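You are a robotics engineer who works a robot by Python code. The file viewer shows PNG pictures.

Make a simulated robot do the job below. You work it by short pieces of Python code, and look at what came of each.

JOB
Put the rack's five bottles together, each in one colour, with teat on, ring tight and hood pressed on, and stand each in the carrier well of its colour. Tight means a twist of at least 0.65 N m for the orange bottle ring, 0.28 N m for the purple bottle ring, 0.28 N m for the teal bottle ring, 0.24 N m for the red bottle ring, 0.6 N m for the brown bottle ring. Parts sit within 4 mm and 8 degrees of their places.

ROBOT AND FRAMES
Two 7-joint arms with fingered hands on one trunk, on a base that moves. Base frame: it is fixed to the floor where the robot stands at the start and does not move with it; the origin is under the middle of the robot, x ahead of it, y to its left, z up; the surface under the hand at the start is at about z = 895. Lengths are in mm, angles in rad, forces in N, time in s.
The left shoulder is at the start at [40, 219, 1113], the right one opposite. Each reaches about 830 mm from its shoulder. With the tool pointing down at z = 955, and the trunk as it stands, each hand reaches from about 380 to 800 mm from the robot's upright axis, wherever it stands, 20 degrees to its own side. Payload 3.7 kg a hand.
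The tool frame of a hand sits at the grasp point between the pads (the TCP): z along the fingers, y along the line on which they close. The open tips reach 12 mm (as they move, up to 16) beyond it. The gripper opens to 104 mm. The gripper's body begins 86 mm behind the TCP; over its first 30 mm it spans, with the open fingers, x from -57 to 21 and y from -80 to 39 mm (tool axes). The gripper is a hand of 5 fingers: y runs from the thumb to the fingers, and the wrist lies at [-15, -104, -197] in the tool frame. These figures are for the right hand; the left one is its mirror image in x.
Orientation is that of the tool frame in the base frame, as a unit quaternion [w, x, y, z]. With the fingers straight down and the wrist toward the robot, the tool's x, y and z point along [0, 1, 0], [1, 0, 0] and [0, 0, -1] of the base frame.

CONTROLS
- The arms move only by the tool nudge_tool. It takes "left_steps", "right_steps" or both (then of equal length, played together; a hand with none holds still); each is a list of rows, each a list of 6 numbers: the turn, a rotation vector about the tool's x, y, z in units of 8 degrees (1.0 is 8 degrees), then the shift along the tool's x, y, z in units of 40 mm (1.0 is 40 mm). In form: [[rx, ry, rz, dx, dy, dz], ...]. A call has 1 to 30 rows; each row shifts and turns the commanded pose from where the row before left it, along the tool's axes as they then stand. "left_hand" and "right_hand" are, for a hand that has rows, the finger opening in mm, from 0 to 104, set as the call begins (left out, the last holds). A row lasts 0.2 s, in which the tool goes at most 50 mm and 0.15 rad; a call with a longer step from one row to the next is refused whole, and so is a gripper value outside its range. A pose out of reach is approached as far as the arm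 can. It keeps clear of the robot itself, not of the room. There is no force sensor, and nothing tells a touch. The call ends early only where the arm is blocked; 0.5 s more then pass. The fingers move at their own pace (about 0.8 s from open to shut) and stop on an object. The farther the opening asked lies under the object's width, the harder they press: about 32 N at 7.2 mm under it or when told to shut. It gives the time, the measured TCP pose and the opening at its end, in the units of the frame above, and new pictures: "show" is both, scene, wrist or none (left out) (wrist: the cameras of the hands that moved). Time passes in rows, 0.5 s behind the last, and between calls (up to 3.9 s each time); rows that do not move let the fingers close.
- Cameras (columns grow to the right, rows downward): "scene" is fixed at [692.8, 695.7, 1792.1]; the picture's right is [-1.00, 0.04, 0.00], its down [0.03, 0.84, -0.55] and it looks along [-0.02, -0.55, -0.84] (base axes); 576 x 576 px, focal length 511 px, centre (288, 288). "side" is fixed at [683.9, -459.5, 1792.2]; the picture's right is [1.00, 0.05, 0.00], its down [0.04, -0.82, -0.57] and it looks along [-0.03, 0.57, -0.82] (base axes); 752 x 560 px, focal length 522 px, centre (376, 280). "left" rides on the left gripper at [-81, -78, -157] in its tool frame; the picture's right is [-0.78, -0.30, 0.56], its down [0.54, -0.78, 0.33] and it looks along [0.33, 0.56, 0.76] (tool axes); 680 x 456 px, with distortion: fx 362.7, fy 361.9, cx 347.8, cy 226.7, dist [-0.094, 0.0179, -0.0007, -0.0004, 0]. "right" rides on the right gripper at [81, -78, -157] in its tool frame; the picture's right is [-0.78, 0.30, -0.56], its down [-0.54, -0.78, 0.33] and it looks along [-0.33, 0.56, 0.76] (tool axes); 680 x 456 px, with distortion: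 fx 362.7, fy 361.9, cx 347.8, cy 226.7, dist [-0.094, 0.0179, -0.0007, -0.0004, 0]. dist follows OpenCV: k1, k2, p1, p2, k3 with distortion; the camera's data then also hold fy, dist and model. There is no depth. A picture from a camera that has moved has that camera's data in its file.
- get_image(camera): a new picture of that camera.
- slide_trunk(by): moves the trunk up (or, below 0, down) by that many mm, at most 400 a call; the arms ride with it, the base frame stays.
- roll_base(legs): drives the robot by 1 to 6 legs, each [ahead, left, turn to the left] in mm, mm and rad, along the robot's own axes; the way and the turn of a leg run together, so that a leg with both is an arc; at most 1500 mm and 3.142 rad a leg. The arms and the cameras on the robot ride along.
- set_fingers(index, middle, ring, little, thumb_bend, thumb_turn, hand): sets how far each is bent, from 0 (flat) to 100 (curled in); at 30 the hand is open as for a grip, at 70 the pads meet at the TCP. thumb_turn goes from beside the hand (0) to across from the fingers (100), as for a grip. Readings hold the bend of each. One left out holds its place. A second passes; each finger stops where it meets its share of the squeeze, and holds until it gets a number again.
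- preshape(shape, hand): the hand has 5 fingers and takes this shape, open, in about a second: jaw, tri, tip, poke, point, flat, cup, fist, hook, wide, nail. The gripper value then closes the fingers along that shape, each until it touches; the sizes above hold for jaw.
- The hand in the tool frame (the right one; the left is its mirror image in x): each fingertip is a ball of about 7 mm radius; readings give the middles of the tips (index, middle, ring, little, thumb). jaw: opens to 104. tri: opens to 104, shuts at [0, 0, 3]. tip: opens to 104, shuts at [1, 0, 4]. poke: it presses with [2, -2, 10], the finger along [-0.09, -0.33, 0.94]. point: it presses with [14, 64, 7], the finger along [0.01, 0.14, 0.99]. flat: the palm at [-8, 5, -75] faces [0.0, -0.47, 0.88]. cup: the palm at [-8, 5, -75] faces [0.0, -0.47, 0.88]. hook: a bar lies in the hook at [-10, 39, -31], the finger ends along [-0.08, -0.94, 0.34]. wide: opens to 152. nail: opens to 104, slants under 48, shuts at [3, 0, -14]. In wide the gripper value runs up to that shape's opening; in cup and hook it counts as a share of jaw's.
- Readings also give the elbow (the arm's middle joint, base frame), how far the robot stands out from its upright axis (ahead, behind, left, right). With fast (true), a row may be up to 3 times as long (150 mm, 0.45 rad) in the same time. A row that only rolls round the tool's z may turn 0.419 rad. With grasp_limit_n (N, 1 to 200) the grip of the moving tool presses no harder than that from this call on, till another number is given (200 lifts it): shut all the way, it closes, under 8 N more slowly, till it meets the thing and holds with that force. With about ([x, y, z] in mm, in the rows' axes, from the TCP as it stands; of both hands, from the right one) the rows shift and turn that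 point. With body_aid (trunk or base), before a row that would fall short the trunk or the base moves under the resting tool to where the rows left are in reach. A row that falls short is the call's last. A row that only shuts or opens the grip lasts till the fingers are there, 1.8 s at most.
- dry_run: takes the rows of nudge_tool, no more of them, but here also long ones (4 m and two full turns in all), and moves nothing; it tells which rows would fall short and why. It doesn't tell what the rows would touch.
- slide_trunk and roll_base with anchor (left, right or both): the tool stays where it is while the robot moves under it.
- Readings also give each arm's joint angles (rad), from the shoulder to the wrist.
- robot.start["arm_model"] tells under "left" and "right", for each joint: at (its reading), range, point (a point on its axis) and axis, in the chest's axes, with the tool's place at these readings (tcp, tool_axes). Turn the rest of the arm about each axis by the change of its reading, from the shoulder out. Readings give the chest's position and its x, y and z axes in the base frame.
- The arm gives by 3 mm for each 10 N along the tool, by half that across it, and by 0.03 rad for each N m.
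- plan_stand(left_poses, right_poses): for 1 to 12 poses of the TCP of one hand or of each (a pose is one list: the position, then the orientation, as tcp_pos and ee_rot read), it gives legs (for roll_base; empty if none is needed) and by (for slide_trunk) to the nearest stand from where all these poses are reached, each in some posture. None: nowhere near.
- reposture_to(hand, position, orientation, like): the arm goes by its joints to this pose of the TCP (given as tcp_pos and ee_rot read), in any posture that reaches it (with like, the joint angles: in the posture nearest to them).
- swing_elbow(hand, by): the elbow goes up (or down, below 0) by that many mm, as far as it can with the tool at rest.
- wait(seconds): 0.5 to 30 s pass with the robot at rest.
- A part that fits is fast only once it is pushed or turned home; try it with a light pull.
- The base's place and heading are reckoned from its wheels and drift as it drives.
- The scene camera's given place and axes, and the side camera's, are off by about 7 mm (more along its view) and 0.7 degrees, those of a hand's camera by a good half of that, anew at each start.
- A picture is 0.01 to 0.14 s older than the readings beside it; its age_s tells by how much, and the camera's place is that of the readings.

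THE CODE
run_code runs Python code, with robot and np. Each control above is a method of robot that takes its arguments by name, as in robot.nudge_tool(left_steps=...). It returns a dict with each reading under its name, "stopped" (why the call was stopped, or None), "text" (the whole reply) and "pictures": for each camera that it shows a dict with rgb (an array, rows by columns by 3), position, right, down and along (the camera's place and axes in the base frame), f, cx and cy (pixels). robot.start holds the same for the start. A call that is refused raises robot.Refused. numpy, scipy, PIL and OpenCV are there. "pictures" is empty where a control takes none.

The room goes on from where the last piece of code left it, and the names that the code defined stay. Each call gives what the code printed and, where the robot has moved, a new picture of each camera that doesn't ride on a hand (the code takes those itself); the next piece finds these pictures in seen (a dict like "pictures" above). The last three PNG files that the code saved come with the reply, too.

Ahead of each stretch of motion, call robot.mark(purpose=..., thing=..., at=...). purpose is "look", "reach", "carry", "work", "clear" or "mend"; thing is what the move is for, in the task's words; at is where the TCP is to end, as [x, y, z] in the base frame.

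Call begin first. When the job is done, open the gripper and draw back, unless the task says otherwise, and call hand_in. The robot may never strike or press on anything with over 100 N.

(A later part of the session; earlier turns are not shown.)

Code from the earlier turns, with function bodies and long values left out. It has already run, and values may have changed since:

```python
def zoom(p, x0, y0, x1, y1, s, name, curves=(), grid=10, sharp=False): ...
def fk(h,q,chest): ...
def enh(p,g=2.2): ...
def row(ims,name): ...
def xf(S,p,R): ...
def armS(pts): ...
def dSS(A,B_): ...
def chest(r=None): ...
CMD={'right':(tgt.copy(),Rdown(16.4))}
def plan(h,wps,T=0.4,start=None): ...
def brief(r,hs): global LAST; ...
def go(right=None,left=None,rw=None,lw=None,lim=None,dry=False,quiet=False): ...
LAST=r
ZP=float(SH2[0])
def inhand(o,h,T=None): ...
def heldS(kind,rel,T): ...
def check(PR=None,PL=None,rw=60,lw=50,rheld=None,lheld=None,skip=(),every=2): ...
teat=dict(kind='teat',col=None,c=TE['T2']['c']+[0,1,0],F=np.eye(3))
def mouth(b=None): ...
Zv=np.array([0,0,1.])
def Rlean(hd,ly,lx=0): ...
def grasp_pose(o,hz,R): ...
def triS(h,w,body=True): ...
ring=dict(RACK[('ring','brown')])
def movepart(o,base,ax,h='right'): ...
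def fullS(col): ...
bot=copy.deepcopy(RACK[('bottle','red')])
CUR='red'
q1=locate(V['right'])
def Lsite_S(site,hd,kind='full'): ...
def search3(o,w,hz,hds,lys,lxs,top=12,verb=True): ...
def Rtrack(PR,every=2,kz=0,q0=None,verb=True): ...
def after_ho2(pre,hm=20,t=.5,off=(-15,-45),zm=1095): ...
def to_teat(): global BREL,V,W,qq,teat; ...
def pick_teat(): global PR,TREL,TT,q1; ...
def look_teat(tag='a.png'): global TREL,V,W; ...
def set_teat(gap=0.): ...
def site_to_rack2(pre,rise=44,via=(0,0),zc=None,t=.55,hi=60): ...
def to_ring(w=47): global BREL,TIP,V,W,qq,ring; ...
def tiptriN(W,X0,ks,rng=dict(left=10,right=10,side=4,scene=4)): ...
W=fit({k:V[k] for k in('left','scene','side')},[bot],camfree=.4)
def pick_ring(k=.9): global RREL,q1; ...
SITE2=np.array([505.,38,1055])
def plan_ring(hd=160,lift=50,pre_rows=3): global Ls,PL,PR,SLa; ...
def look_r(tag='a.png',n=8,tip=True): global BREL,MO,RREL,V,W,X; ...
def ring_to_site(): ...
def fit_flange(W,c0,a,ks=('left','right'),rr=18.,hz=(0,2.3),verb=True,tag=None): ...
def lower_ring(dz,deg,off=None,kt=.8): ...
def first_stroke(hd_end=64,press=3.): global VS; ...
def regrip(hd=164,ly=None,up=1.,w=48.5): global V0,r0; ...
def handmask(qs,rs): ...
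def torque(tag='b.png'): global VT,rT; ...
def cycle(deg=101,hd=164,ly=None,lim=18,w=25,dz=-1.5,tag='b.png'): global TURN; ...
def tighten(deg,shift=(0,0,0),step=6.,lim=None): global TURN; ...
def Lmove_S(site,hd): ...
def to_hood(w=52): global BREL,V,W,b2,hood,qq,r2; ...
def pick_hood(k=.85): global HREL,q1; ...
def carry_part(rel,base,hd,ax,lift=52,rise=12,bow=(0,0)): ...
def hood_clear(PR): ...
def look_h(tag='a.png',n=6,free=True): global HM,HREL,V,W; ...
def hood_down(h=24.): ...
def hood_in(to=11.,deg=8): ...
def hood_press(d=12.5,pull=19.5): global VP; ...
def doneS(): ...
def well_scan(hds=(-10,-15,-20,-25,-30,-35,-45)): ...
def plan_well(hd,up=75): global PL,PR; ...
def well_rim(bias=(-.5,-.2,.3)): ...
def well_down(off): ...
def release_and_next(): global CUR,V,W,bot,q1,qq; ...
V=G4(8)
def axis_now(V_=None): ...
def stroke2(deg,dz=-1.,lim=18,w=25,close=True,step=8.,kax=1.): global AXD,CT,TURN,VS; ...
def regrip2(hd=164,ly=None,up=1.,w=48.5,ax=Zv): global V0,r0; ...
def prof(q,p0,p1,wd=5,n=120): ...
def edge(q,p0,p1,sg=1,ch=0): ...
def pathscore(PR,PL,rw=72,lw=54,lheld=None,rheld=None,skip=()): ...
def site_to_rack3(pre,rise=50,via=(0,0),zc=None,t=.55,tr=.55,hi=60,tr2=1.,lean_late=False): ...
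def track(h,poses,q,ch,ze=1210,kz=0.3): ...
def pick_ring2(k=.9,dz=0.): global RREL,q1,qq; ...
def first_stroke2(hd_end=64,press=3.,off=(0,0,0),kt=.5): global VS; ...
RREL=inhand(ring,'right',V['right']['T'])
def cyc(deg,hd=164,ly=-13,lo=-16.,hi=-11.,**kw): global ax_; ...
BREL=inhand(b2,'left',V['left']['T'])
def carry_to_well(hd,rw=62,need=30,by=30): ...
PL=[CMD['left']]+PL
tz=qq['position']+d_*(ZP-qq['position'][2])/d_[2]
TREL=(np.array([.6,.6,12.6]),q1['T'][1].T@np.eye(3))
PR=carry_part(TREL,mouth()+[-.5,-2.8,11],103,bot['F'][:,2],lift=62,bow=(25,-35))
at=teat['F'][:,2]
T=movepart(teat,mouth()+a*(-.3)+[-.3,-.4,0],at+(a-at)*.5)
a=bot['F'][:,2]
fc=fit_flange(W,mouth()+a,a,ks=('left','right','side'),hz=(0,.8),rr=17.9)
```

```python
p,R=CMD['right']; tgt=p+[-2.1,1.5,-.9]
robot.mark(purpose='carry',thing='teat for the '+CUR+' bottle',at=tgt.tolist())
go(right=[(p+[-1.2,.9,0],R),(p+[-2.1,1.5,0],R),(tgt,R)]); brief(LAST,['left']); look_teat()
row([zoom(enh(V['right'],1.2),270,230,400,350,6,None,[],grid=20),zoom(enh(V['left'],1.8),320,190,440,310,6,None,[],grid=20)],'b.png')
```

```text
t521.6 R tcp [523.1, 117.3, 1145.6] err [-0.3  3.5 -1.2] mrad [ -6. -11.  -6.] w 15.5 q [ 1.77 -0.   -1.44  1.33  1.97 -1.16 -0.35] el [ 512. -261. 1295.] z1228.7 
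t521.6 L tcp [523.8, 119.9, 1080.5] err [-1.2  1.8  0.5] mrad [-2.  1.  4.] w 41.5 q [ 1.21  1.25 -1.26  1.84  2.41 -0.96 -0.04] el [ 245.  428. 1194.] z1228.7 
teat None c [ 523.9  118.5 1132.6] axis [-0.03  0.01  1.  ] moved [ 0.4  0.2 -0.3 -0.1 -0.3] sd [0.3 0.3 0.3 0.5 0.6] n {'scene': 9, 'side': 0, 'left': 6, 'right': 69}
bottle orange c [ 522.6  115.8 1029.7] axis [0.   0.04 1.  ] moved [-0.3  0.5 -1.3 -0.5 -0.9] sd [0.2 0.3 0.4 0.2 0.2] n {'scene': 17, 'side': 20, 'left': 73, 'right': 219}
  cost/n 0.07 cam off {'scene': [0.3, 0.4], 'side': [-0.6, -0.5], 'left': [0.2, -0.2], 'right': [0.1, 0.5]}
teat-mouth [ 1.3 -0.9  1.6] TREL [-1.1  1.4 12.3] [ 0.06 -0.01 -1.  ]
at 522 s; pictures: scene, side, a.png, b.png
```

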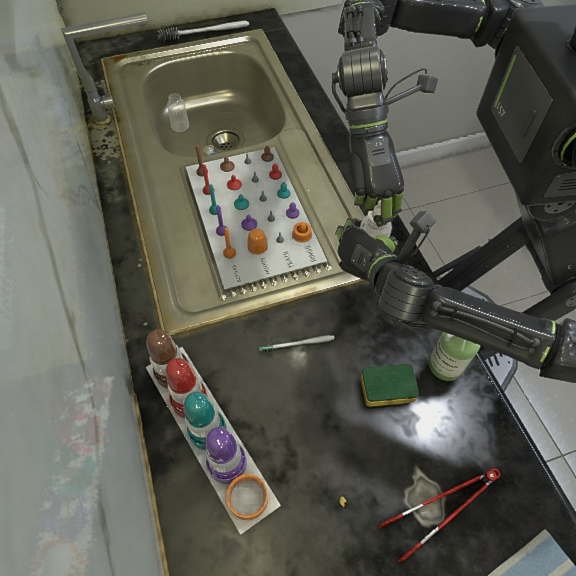

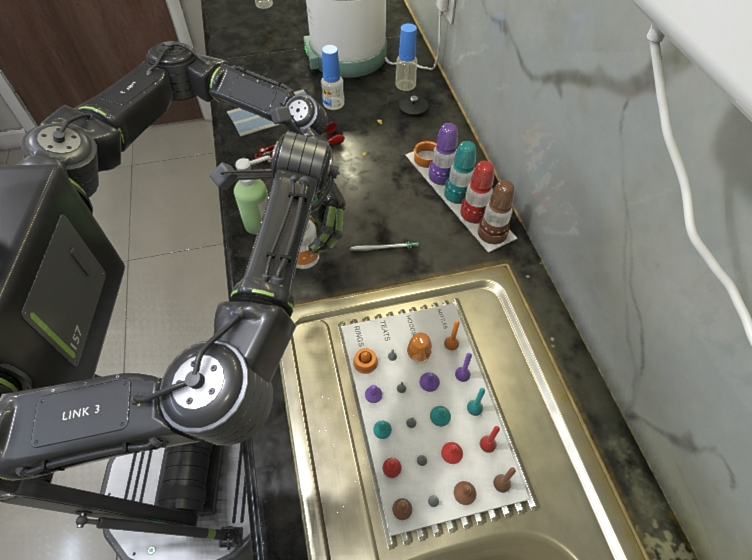

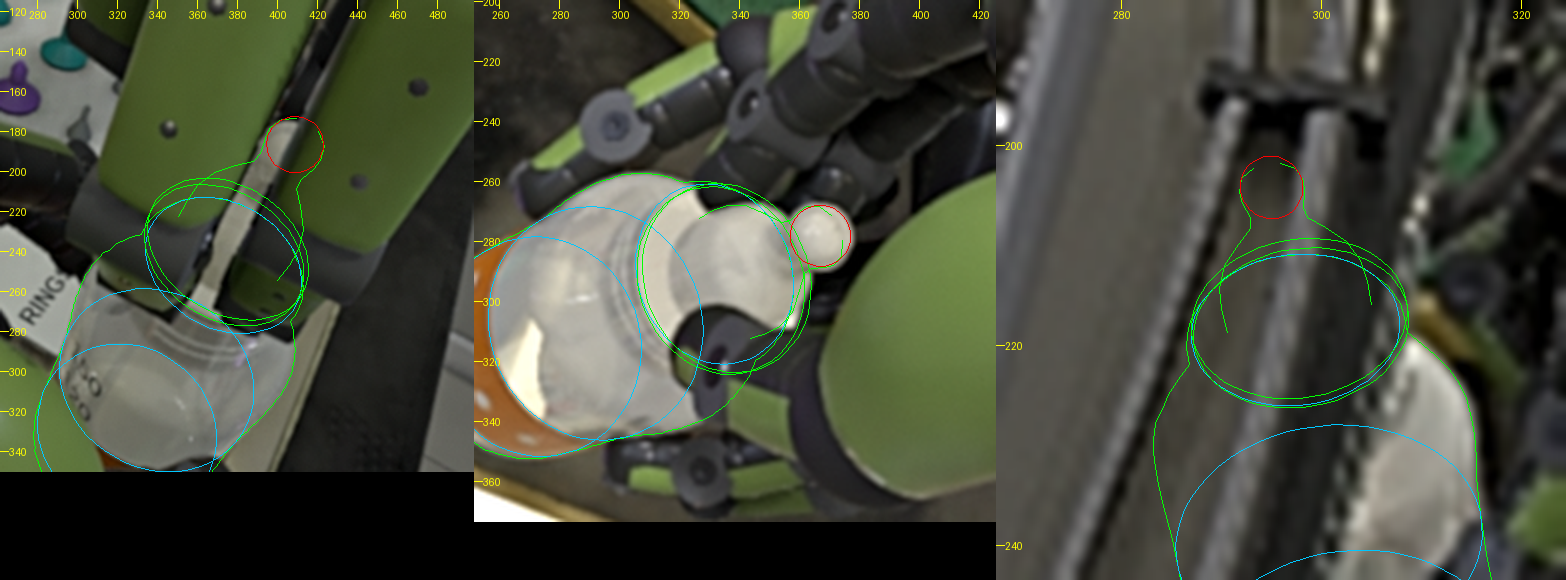

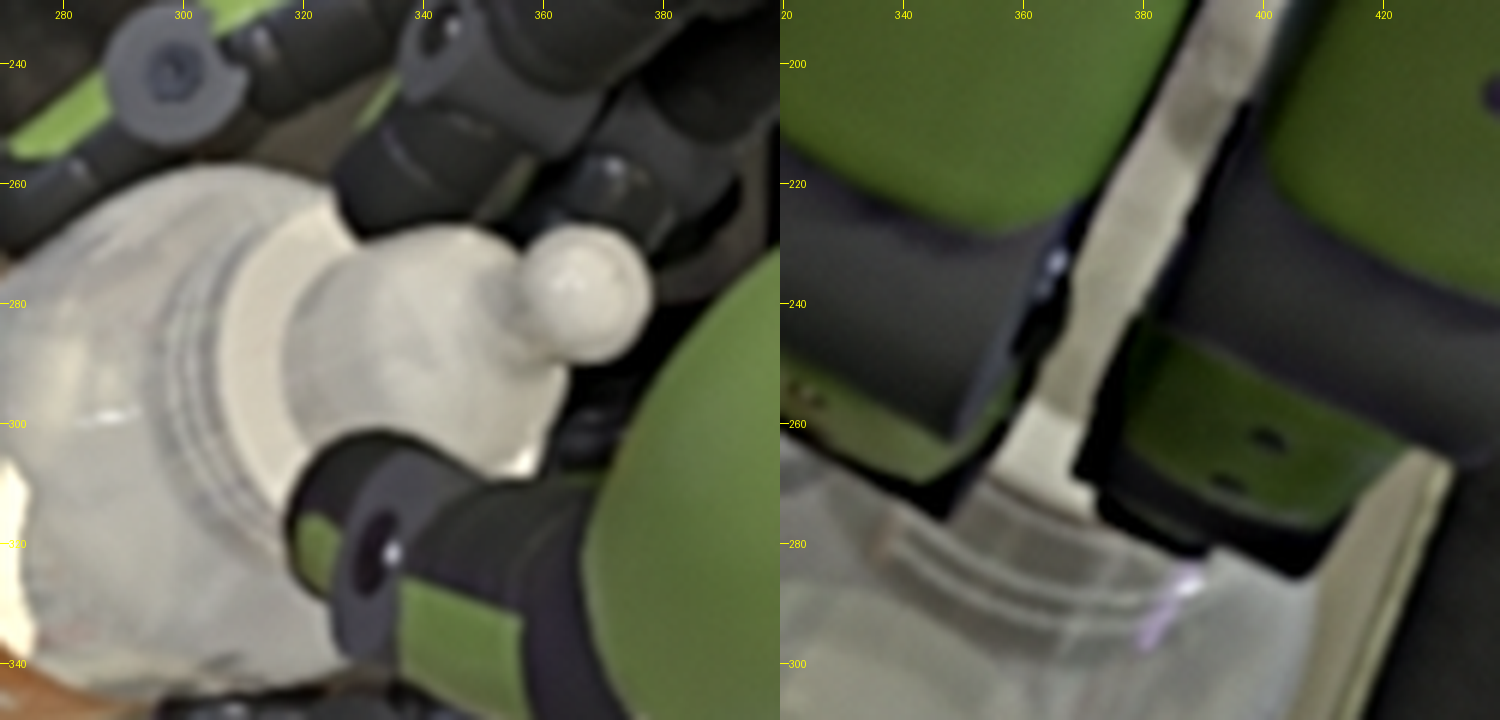

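```python
p,R=CMD['right']
robot.mark(purpose='carry',thing='teat for the '+CUR+' bottle',at=(p+[-.3,.3,.3]).tolist())
go(right=[(p+[0,0,2.4],R),(p+[-.3,.3,3.],R),(p+[-.3,.3,1.5],R),(p+[-.3,.3,.3],R)]); brief(LAST,['left']); look_teat()
row([zoom(enh(V['right'],1.2),270,230,400,350,6,None,[],grid=20),zoom(enh(V['left'],1.8),320,190,440,310,6,None,[],grid=20)],'b.png')
```

```text
t522.7 R tcp [523.1, 117.8, 1146.1] err [-0.   3.7 -1. ] mrad [-5. -7. -2.] w 15.4 q [ 1.76 -0.01 -1.44  1.33  1.97 -1.17 -0.35] el [ 513. -260. 1295.] z1228.7 
t522.7 L tcp [524.3, 119.6, 1079.2] err [-0.7  1.5 -0.8] mrad [0. 4. 1.] w 42.2 q [ 1.21  1.25 -1.26  1.84  2.41 -0.96 -0.04] el [ 247.  427. 1195.] z1228.7 
teat None c [ 522.6  119.7 1132.6] axis [-0.01  0.01  1.  ] moved [ 0.2  0.2 -0.2  1.   0.6] sd [0.3 0.3 0.4 0.5 0.5] n {'scene': 10, 'side': 0, 'left': 6, 'right': 74}
bottle orange c [ 520.7  115.7 1029.3] axis [0.04 0.03 1.  ] moved [ 0.3 -0.3 -0.4  1.   2.2] sd [0.2 0.3 0.4 0.2 0.2] n {'scene': 17, 'side': 19, 'left': 73, 'right': 223}
  cost/n 0.075 cam off {'scene': [0.4, 0.5], 'side': [-0.6, -0.5], 'left': [0.2, -0.2], 'right': [0.1, 0.4]}
teat-mouth [-2.5  0.8  2.1] TREL [-1.   1.7 12.5] [ 0.04 -0.01 -1.  ]
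at 523 s; pictures: scene, side, a.png, b.png
```

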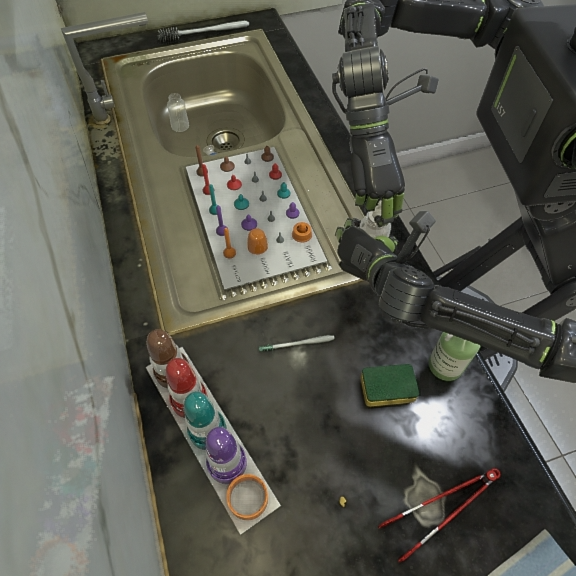

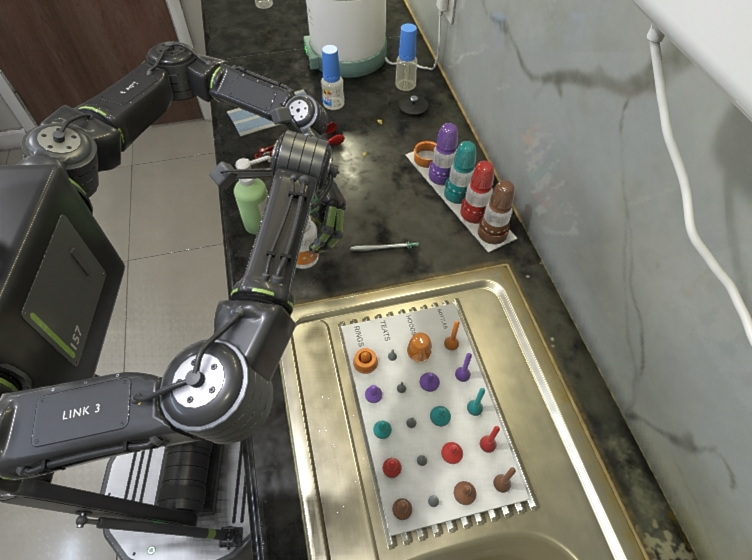

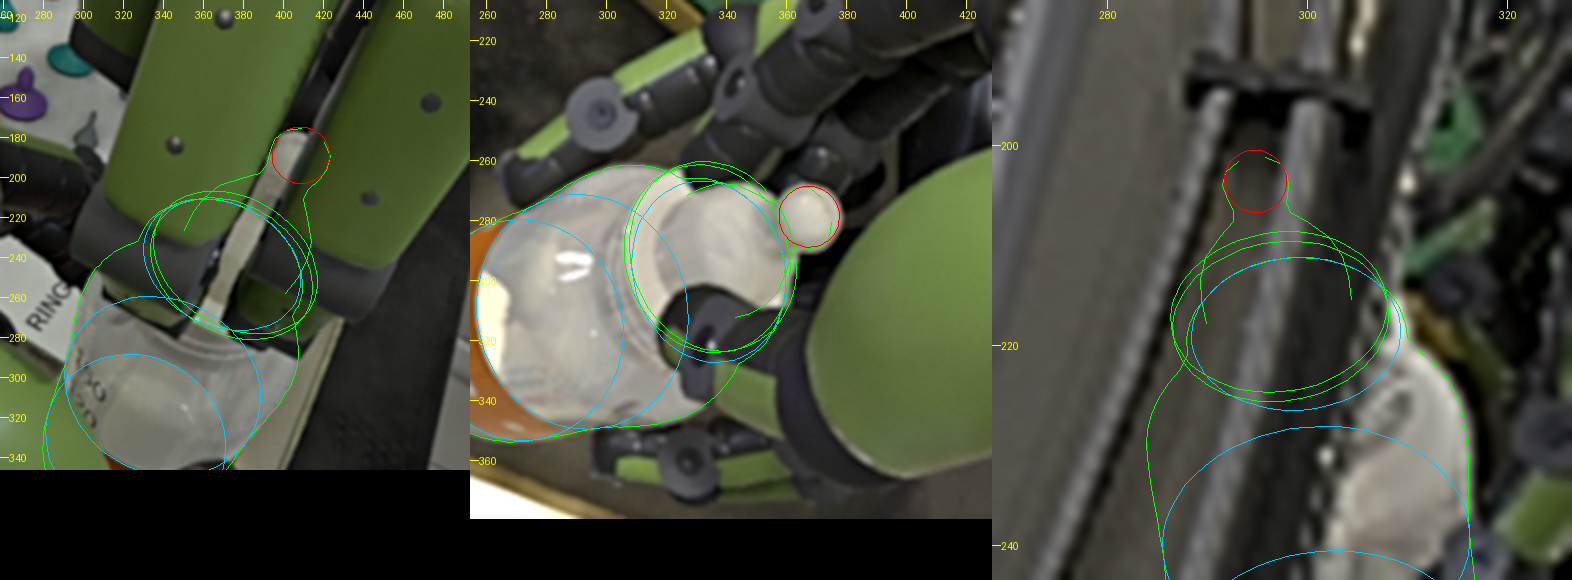

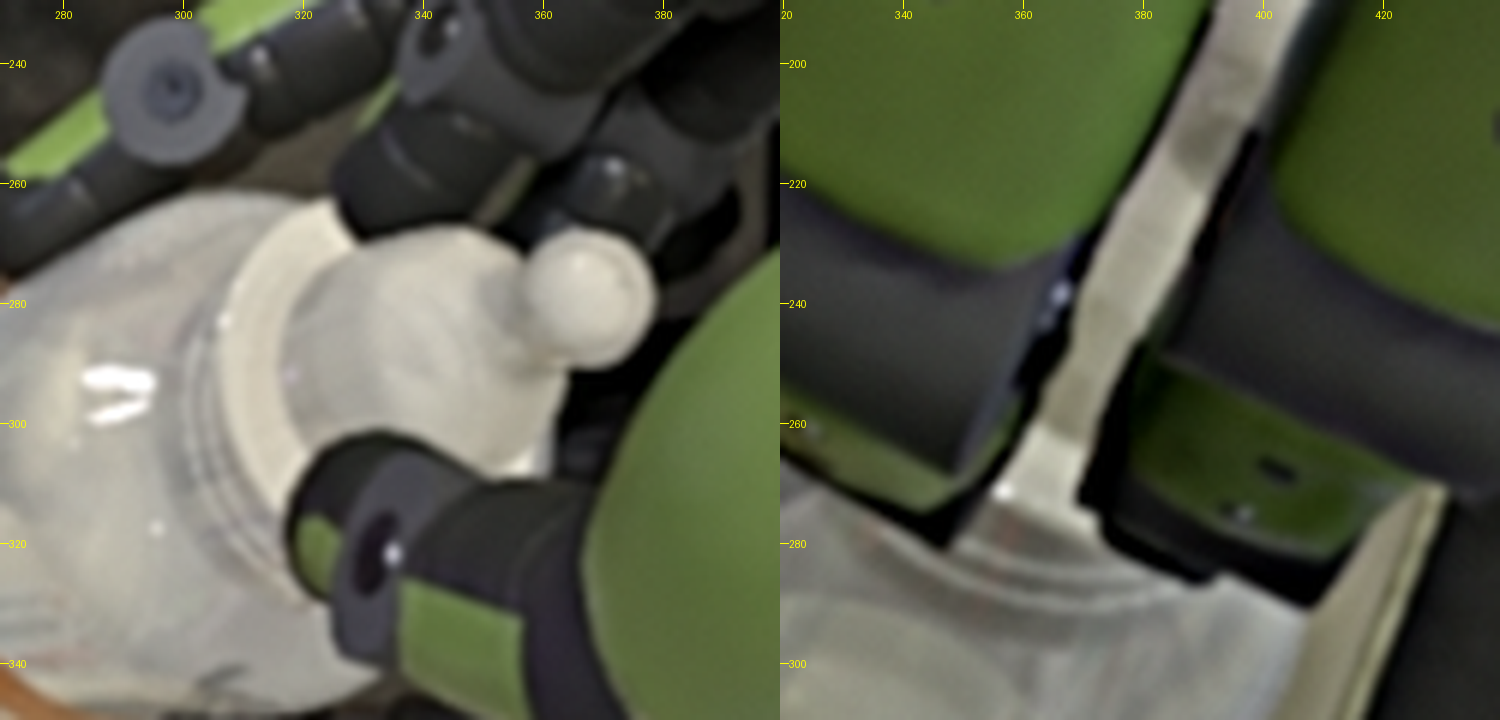

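```python
p,R=CMD['right']; tgt=p+[2.0,-.6,3.4]
robot.mark(purpose='mend',thing='teat for the '+CUR+' bottle',at=tgt.tolist())
go(right=[(p+[.6,-.2,2.2],R),(p+[1.4,-.4,3.4],R),(tgt,R)]); brief(LAST,['left']); look_teat()
row([zoom(enh(V['right'],1.2),270,230,400,350,6,None,[],grid=20),zoom(enh(V['left'],1.8),320,190,440,310,6,None,[],grid=20)],'b.png')
```

```text
t523.5 R tcp [525.7, 118.0, 1146.7] err [ 0.6  4.5 -3.8] mrad [-5. -7. -2.] w 15.4 q [ 1.77 -0.01 -1.44  1.32  1.97 -1.18 -0.36] el [ 513. -260. 1295.] z1228.7 
t523.5 L tcp [524.0, 118.1, 1081.0] err [-1. -0.  1.] mrad [0. 4. 1.] w 42.1 q [ 1.21  1.25 -1.26  1.84  2.41 -0.96 -0.04] el [ 247.  427. 1195.] z1228.7 
teat None c [ 525.6  119.4 1133.4] axis [-0.01  0.02  1.  ] moved [ 0.1 -0.1 -1.1 -0.2  0.1] sd [0.3 0.3 0.4 0.5 0.6] n {'scene': 10, 'side': 0, 'left': 4, 'right': 72}
bottle orange c [ 521.2  116.9 1030.8] axis [0.04 0.01 1.  ] moved [ 0.1  0.2  1.5  0.9 -0.8] sd [0.3 0.3 0.4 0.2 0.2] n {'scene': 14, 'side': 17, 'left': 75, 'right': 222}
  cost/n 0.083 cam off {'scene': [0.3, 0.4], 'side': [-0.6, -0.5], 'left': [-0.3, 0.1], 'right': [-0.2, 0.9]}
teat-mouth [0.7 1.3 1.3] TREL [-1.2  1.5 13.5] [ 0.04 -0.01 -1.  ]
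at 524 s; pictures: scene, side, a.png, b.png
```

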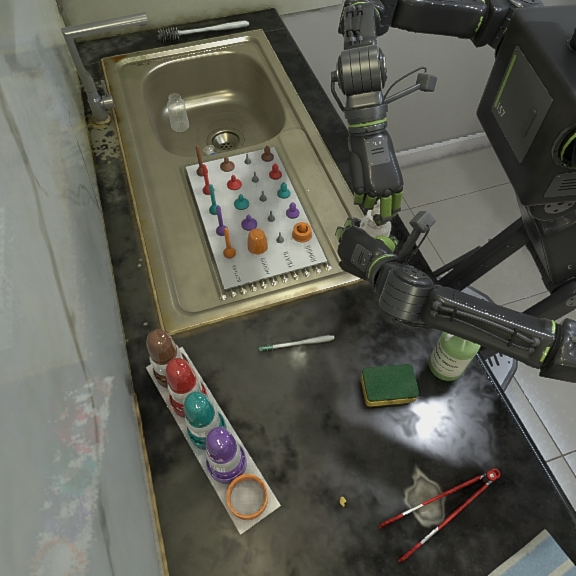

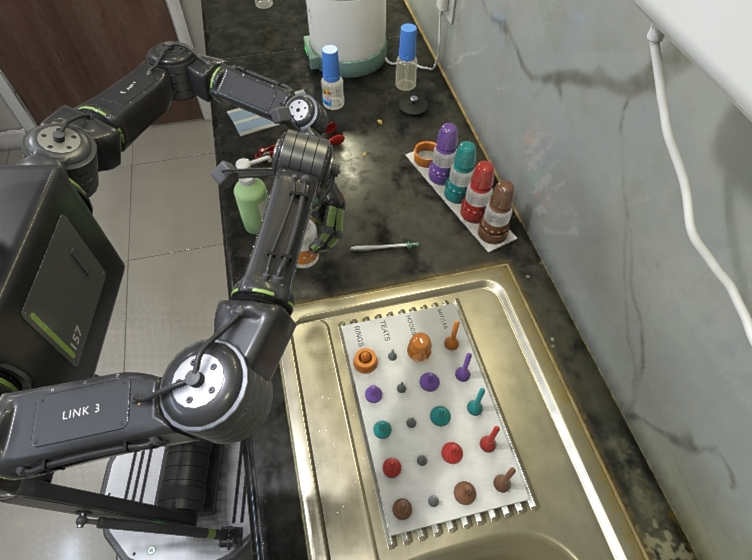

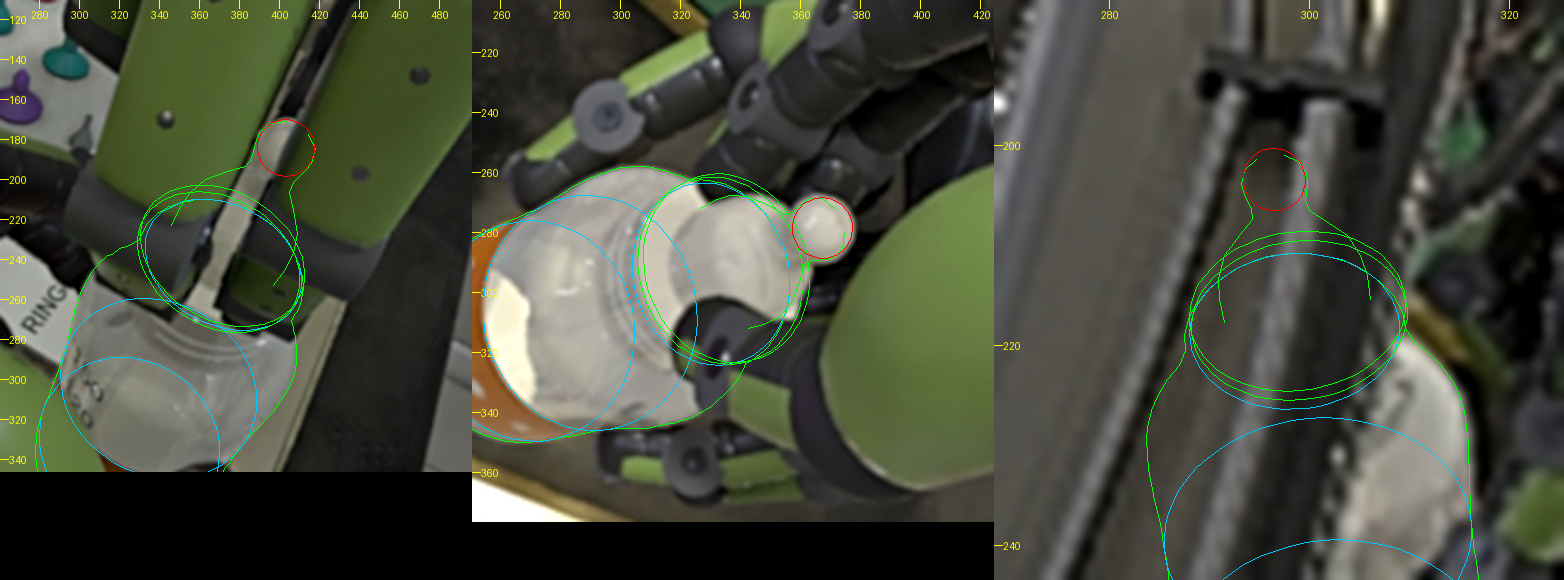

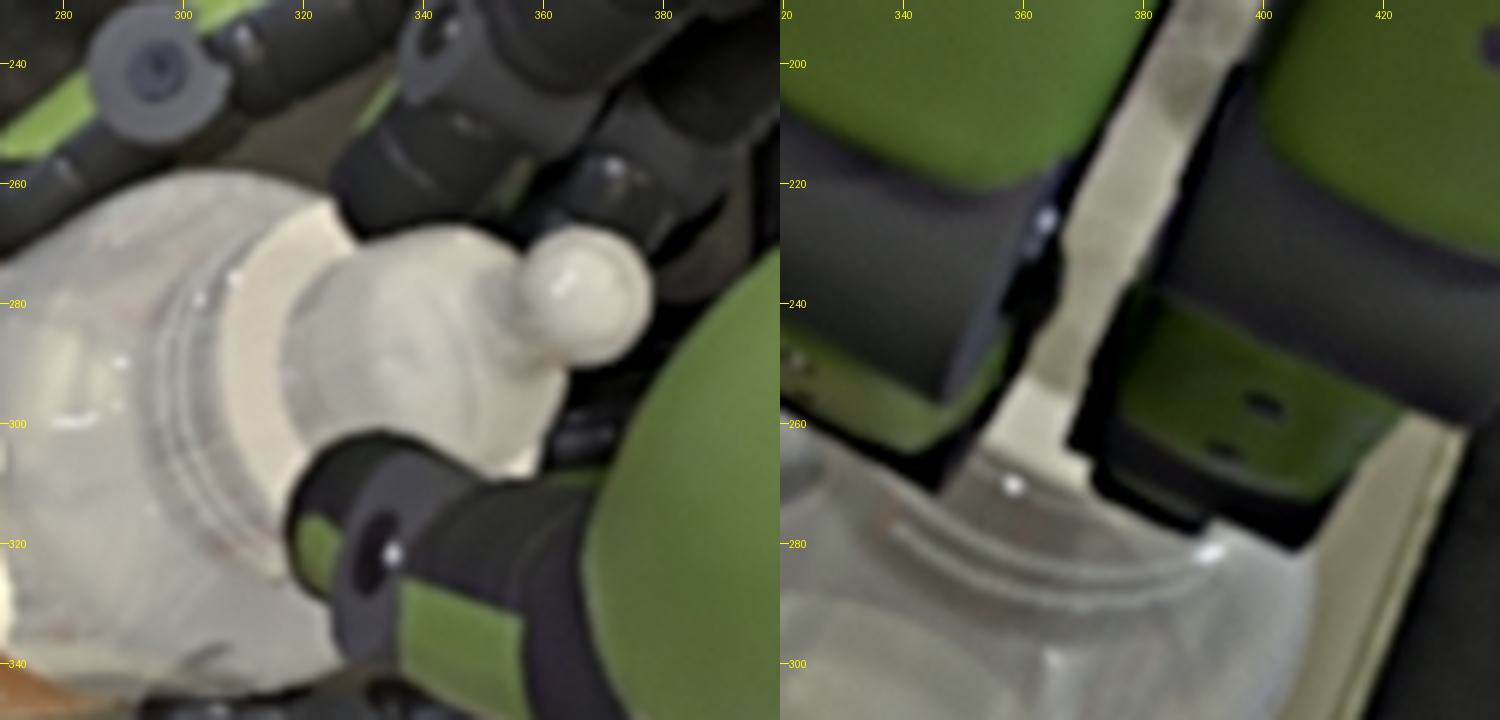

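```python
RK=('ring','orange'); SLA={'site':np.vstack([xf(triS('left',54),*CMD['left']),armS(fk('left',np.array(LAST['left_joint angles']),chest())[2]),heldS('bottle',BREL,CMD['left'])])}
search3(RK,48,12.2,range(60,151,10),(-8,-12),(0,),top=20)
```

```text
d 15.4 hd 60 lean -8,0 by peg plate 3.7 L {'site': 100} q [ 1.28  0.42 -1.55  1.67  0.93 -0.94  0.4 ]
  d 20.7 hd 70 lean -8,0 by peg plate 3.7 L {'site': 99} q [ 1.27  0.43 -1.53  1.63  1.09 -0.87  0.11]
  d 24.1 hd 80 lean -8,0 by peg plate 3.7 L {'site': 98} q [ 1.27  0.43 -1.51  1.57  1.28 -0.85 -0.2 ]
  d 18.4 hd 90 lean -8,0 by peg plate 3.7 L {'site': 98} q [ 1.25  0.42 -1.46  1.5   1.45 -0.89 -0.51]
  d 13.7 hd 100 lean -8,0 by peg plate 3.7 L {'site': 97} q [ 1.23  0.39 -1.4   1.41  1.59 -0.97 -0.8 ]
  d 11.0 hd 110 lean -8,0 by peg plate 3.7 L {'site': 93} q [ 1.21  0.34 -1.35  1.31  1.69 -1.09 -1.05]
  d 11.3 hd 120 lean -8,0 by peg plate 3.7 L {'site': 92} q [ 1.2   0.29 -1.3   1.2   1.75 -1.22 -1.28]
  d 14.4 hd 130 lean -8,0 by peg plate 3.7 L {'site': 93} q [ 1.21  0.22 -1.27  1.08  1.78 -1.35 -1.48]
  d 19.2 hd 140 lean -8,0 by peg plate 3.7 L {'site': 96} q [ 1.23  0.15 -1.27  0.95  1.81 -1.47 -1.68]
  d 25.4 hd 150 lean -8,0 by peg plate 3.7 L {'site': 100} q [ 1.25  0.07 -1.26  0.8   1.8  -1.6  -1.88]
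  d 15.7 hd 60 lean -12,0 by peg plate 3.1 L {'site': 96} q [ 1.3   0.4  -1.58  1.7   0.84 -0.97  0.46]
  d 21.0 hd 70 lean -12,0 by peg plate 3.1 L {'site': 95} q [ 1.29  0.43 -1.56  1.67  0.98 -0.88  0.19]
  d 25.1 hd 80 lean -12,0 by peg plate 3.1 L {'site': 95} q [ 1.28  0.44 -1.54  1.62  1.17 -0.83 -0.12]
  d 19.2 hd 90 lean -12,0 by peg plate 3.1 L {'site': 96} q [ 1.26  0.44 -1.5   1.56  1.36 -0.84 -0.45]
  d 14.6 hd 100 lean -12,0 by peg plate 3.1 L {'site': 95} q [ 1.24  0.42 -1.44  1.48  1.53 -0.9  -0.76]
  d 11.1 hd 110 lean -12,0 by peg plate 3.1 L {'site': 93} q [ 1.21  0.38 -1.38  1.39  1.65 -1.01 -1.04]
  d 10.6 hd 120 lean -12,0 by peg plate 3.1 L {'site': 92} q [ 1.2   0.33 -1.32  1.28  1.73 -1.14 -1.28]
  d 12.6 hd 130 lean -12,0 by peg plate 3.1 L {'site': 94} q [ 1.19  0.27 -1.28  1.17  1.77 -1.28 -1.49]
  d 17.0 hd 140 lean -12,0 by peg plate 3.1 L {'site': 97} q [ 1.21  0.21 -1.27  1.04  1.81 -1.4  -1.69]
  d 22.9 hd 150 lean -12,0 by peg plate 3.1 L {'site': 102} q [ 1.23  0.13 -1.25  0.9   1.81 -1.54 -1.89]
at 524 s; pictures: none, as the robot has not moved
```

```python
GR=grasp_pose(RK,12.2,Rlean(140,-12,0)); pre=(GR[0]+[0,0,45],GR[1]); PR=[CMD['right']]+site_to_rack3(pre,rise=52,via=(10,-30),t=.65)
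r_=Rtrack(PR+[GR],verb=False); print(r_); check(PR,None,rw=47,lw=54,lheld=('bottle',BREL))
tS=np.array([[*(mouth()+[0,0,z]),r] for z,r in ((8,13),(18,9),(26,6),(33,6))]); ct=[round(dSS(xf(triS('right',47),*T),tS)) for T in PR]; print('teat',ct)
ps=pathscore(PR,[CMD['left']],47,lheld=('bottle',BREL)); print(ps)
assert min(ct)>=5 and r_[2]<.1 and r_[5]<-.4 and ps['RL']>12 and r_[1]>.2
to_ring()
```

```text
(np.float64(0.17739395509956823), np.float64(0.38592111536208323), np.float64(2.02738164062042e-11), array([ 1.27,  0.22, -1.4 ,  1.04,  1.93, -1.34, -1.71]), array([ 510.69, -333.13, 1140.47]), np.float64(-1.175))
18 rows
  R-L [11, 11, 11, 15, 26, 40, 48, 52, 72, 94, 93, 82, 77, 82, 93, 100, 104, 106]
  R-rack [250, 250, 250, 254, 266, 280, 279, 264, 250, 236, 211, 172, 132, 96, 66, 43, 30, 26]
  L-rack 180  disp 59  chest 128  mgR 39  mgL 46  ikerr 0
  end R [ 1.34  0.24 -1.37  1.1   1.95 -1.39 -1.64] [ 516. -339. 1162.] L [ 1.21  1.24 -1.26  1.82  2.41 -0.97 -0.05] [ 247.  428. 1191.]
teat [7, 7, 7, 9, 14, 18, 17, 28, 59, 86, 97, 96, 104, 123, 141, 153, 161, 164]
{'n': 18, 'RL': np.float64(25.9), 'dq': np.float64(0.18), 'mg': np.float64(0.39), 'q6': np.float64(-1.18), 'e': np.float64(0.0), 'ch': 128, 'q': array([ 1.34,  0.24, -1.37,  1.1 ,  1.95, -1.39, -1.64])}
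t528.3 R tcp [644.9, -28.2, 962.7] err [ 1.2  0.5 -3.7] mrad [-8. -2. -8.] w 46.5 q [ 1.35  0.24 -1.39  1.11  1.96 -1.37 -1.63] el [ 517. -337. 1163.] z1227.8 
t528.3 L tcp [523.9, 118.2, 1080.9] err [-1.1  0.1  0.9] mrad [0. 4. 1.] w 42.0 q [ 1.21  1.25 -1.26  1.84  2.41 -0.96 -0.04] el [ 244.  427. 1193.] z1227.8 
locate n 295 cost/n 0.027 true-read [0.2 0.1 0.3] true-cmd [ 1.   1.9 -3.8] mrad [-6.5 -3.3 -7.4]
ring orange c [644.7 -28.7 905.7] axis [-0.  0.  1.] moved [ 0.  -0.3  0.5 -0.  -0. ] sd [0.1 0.3 0.4 0.4 0.3] n {'right': 205}
  cost/n 0.041 cam off {'right': [-0.0, 0.0]}
bottle orange c [ 522.2  114.5 1030.4] axis [0.02 0.04 1.  ] moved [ 0.1 -1.1 -0.4 -1.8 -0.5] sd [0.3 0.3 0.3 0.7 0.3] n {'left': 111, 'scene': 19, 'side': 105}
teat None c [ 525.   115.6 1130. ] axis [0.04 0.02 1.  ] moved [ 0.1 -2.4 -3.1 -0.5  0.1] sd [0.3 0.3 0.3 0.4 0.2] n {'left': 170, 'scene': 43, 'side': 39}
  cost/n 0.106 cam off {'left': [0.1, -0.0], 'scene': [-0.7, 0.2], 'side': [-0.3, 0.3]}
teat-mouth [ 1.  -2.9 -1.7]
at 528 s; pictures: scene, side, a.png
```

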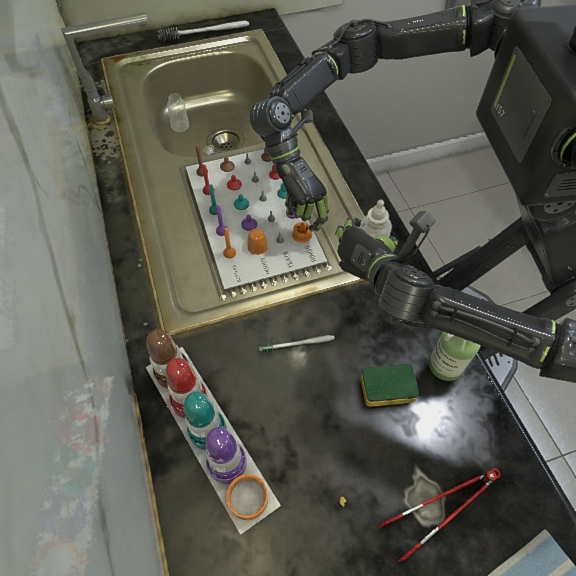

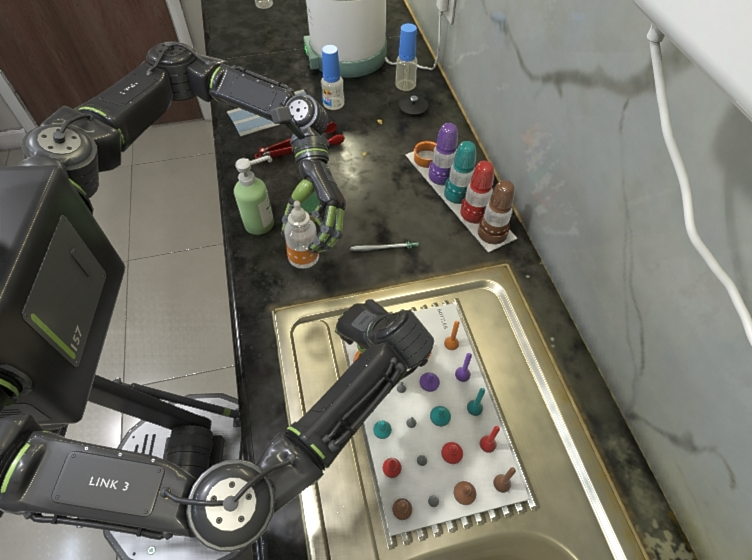

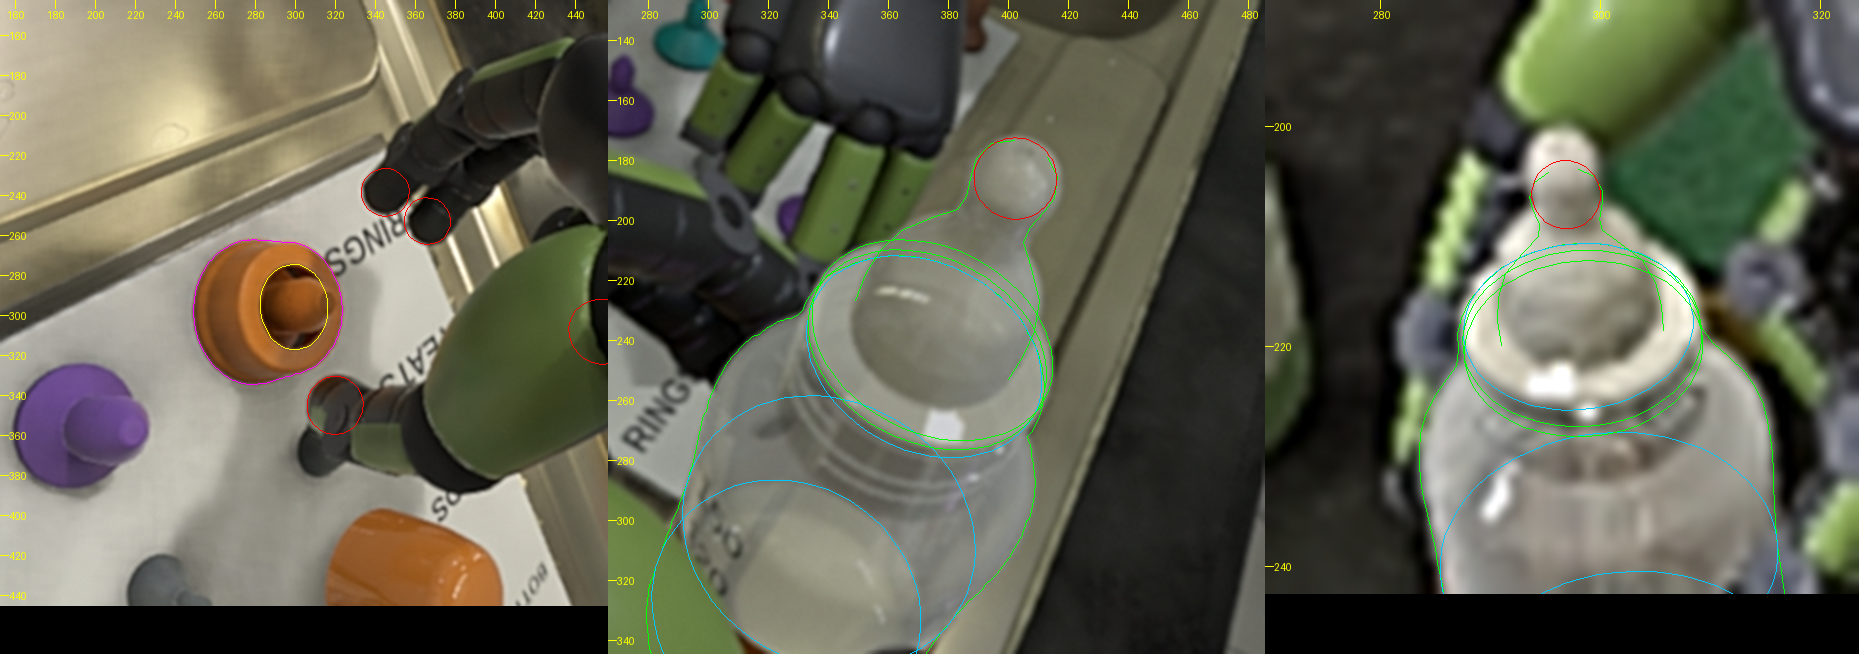

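```python
pick_ring2(dz=1.8)
plan_ring(163,54)
PR=carry_part(RREL,SITE2+[0,-2.5,153],163,Zv,lift=58,rise=14,bow=(10,-35))
print(Rtrack(PR,verb=False)); check(PR,PL,rw=42,lw=54,rheld=('ring',RREL),lheld=('full',BREL)); print(len(PL))
```

```text
t529.5 R tcp [644.2, -28.0, 934.9] err [ 1.4  2.5 -3.5] mrad [-8. -2. -8.] w 46.5 q [ 1.3   0.24 -1.4   1.08  1.93 -1.35 -1.67] el [ 511. -340. 1149.] z1227.9 
locate n 287 cost/n 0.033 true-read [ 1.1 -0.5  0.9] true-cmd [ 1.8  1.9 -2.3] mrad [-6.2 -4.2 -8.7]
   shift [ -0.7   0.  -15.2]
t530.6 R tcp [642.8, -28.9, 922.5] err [ 0.7  1.6 -0.7] mrad [-8. -2. -8.] w 46.5 q [ 1.28  0.23 -1.4   1.07  1.92 -1.33 -1.68] el [ 513. -341. 1143.] z1227.9 
t531.5 R tcp [643.0, -28.7, 922.3] err [ 0.9  1.8 -0.9] mrad [-8. -2. -8.] w 37.1 q [ 1.28  0.23 -1.4   1.07  1.92 -1.33 -1.68] el [ 511. -335. 1140.] z1227.9 
   tips [9.2, 27.4, 4.5] [-9.1, 24.9, 4.2] [-0.1, -25.3, 3.0] [55.0, 56.0, 96.0, 97.0, 56.0, 100.0]
locate n 91 cost/n 0.042 true-read [0.9 0.5 0.3] true-cmd [ 1.4  2.9 -0.5] mrad [-6.5 -2.7 -8.5]
ring orange c [642.8 -27.4 906. ] axis [ 0. -0.  1.] moved [-1.9  1.3  0.3  0.1  0.1] sd [0.1 0.3 0.4 0.4 0.5] n {'right': 172}
  cost/n 0.058 cam off {'right': [-0.0, 0.0]}
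RREL [ 3.7  0.8 16.3] [-0.2  -0.01 -0.98]
(np.float64(0.06193717102208551), np.float64(0.27982455953582797), np.float64(3.4237415273247986e-12), array([ 1.75,  0.03, -1.18,  1.23,  2.25, -1.71, -1.39]), array([ 517.1 , -272.39, 1292.71]), np.float64(-1.332))
14 rows
  R-L [125, 121, 113, 101, 83, 61, 47, 39, 40, 32, 25, 7, -3, -8]
  R-rack [-22, -22, -19, 8, 42, 82, 121, 160, 199, 236, 266, 283, 286, 286]
  L-rack 171  disp 57  chest 134  mgR 28  mgL 46  ikerr 0
  end R [ 1.75  0.03 -1.18  1.23  2.25 -1.71 -1.39] [ 517. -272. 1293.] L [ 1.33  0.92 -1.27  1.74  2.38 -1.22 -0.06] [ 341.  385. 1185.]
170:5/m29 160:7/m41 150:9/m53 140:11/m60 130:15/m64 120:18/m68 110:16/m70 100:14/m66 90:11/m61 80:9/m58 70:8/m56 60:6/m56
(np.float64(0.06172772920159142), np.float64(0.2573253257189425), np.float64(3.2435633824404943e-12), array([ 1.77,  0.03, -1.18,  1.22,  2.26, -1.72, -1.39]), array([ 516.13, -272.57, 1297.35]), np.float64(-1.332))
15 rows
  R-L [125, 121, 113, 103, 91, 78, 72, 69, 68, 62, 48, 28, 11, 1, -2]
  R-rack [-22, -22, -19, 7, 41, 80, 119, 158, 196, 232, 260, 280, 290, 290, 290]
  L-rack 171  disp 57  chest 134  mgR 26  mgL 46  ikerr 0
  end R [ 1.77  0.03 -1.18  1.22  2.26 -1.72 -1.39] [ 516. -273. 1297.] L [ 1.33  0.92 -1.27  1.74  2.38 -1.22 -0.06] [ 341.  385. 1185.]
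14
at 531 s; pictures: scene, side, a.png
```

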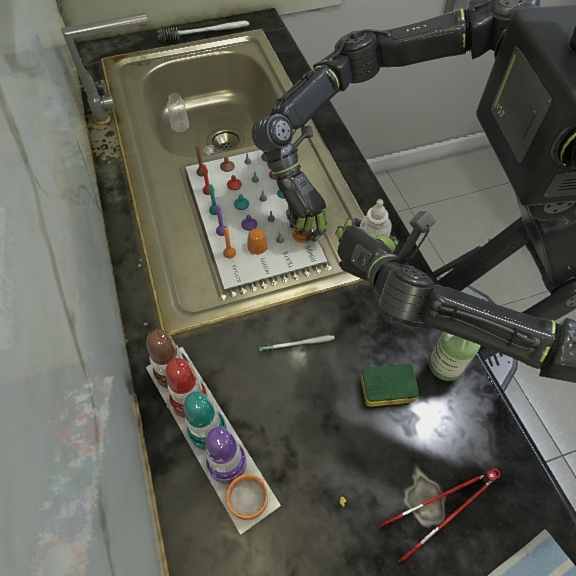

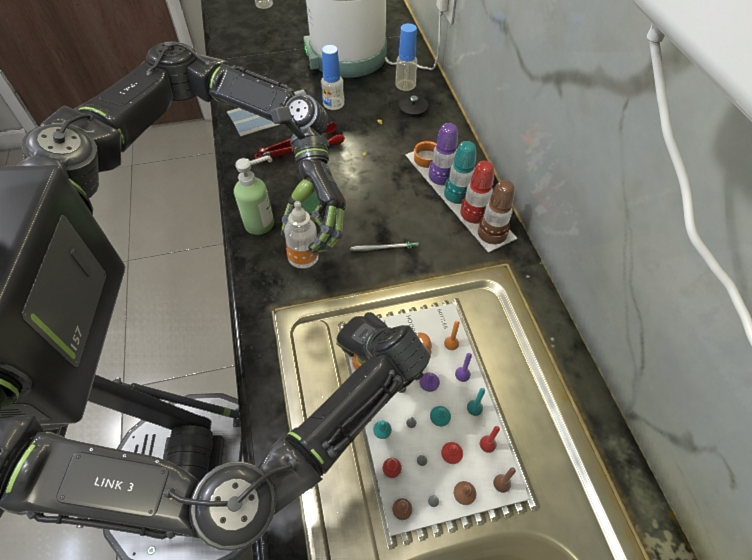

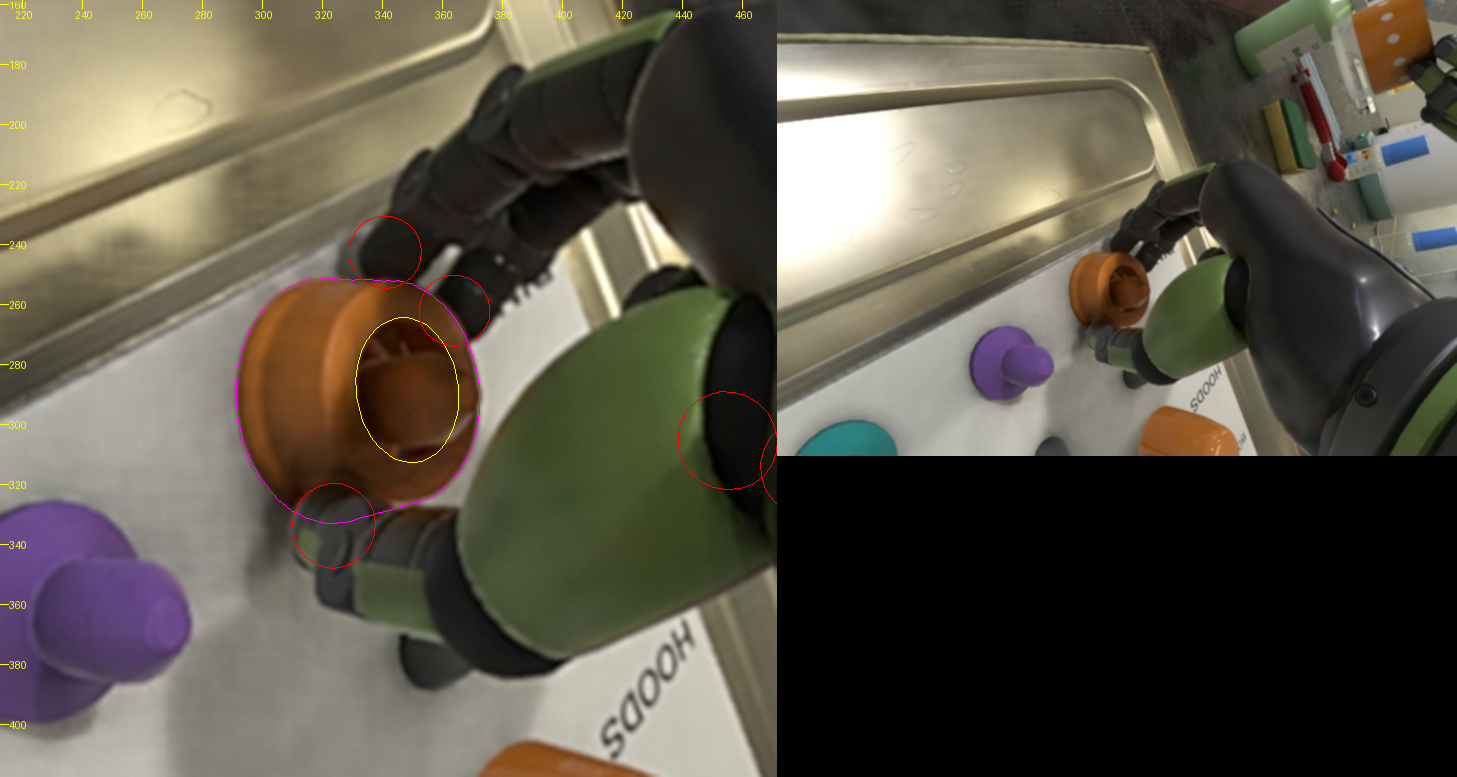

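```python
PL=PL[2:]; PR=PR[:3]+plan('right',[(T[0],T[1],400,3) for T in []] or [(PR[3][0],PR[3][1],400,3)],T=.2,start=PR[2])[:0]+PR[3:]
check(PR,PL,rw=42,lw=54,rheld=('ring',RREL),lheld=('full',BREL))
ring_to_site()
a=bot['F'][:,2]; fc=fit_flange(W,mouth()+a,a,hz=(0,.8),rr=17.9,tag='b.png'); FL=fc-mouth(); print('FL',FL.round(2)); RREL=inhand(ring,'right',V['right']['T']); print(RREL[1][:,2].round(3))
```

```text
15 rows
  R-L [125, 120, 110, 97, 76, 59, 52, 47, 46, 49, 39, 23, 9, 1, -2]
  R-rack [-22, -22, -19, 7, 41, 80, 119, 158, 196, 232, 260, 280, 290, 290, 290]
  L-rack 171  disp 57  chest 134  mgR 26  mgL 46  ikerr 0
  end R [ 1.77  0.03 -1.18  1.22  2.26 -1.72 -1.39] [ 516. -273. 1297.] L [ 1.33  0.92 -1.27  1.74  2.38 -1.22 -0.06] [ 341.  385. 1185.]
t535.0 R tcp [504.1, 38.1, 1223.1] err [-1.6  2.5 -1.6] mrad [-5. -3. -6.] w 30.9 q [ 1.77  0.03 -1.19  1.23  2.26 -1.71 -1.38] el [ 516. -273. 1300.] z1230.1 
t535.0 L tcp [507.1, 38.2, 1108.7] err [ 0.3 -0.9  3.3] mrad [-1. -5.  2.] w 42.1 q [ 1.32  0.93 -1.25  1.74  2.37 -1.23 -0.05] el [ 334.  382. 1187.] z1230.1 
mouth [ 505.9   37.8 1160.6] ax [ 0.02 -0.    1.  ] | ring [ 501.8   38.  1204.5] ax [-0.01 -0.01  1.  ] | ring-mouth [-4.8  0.3 43.8] in hand [ 4.8  1.1 18.3]
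  tip right [308.7 291.9] [-4.1 -0.6  0. ]  tip left [393.  193.6] [1.  4.7 0. ]
flange [ 505.6   37.7 1163.2] n [88, 63] cost/n 0.091 sd [0.07 0.07 0.1 ]
FL [-0.29 -0.06  2.65]
[-0.19 -0.01 -0.98]
at 535 s; pictures: scene, side, a.png, b.png
```

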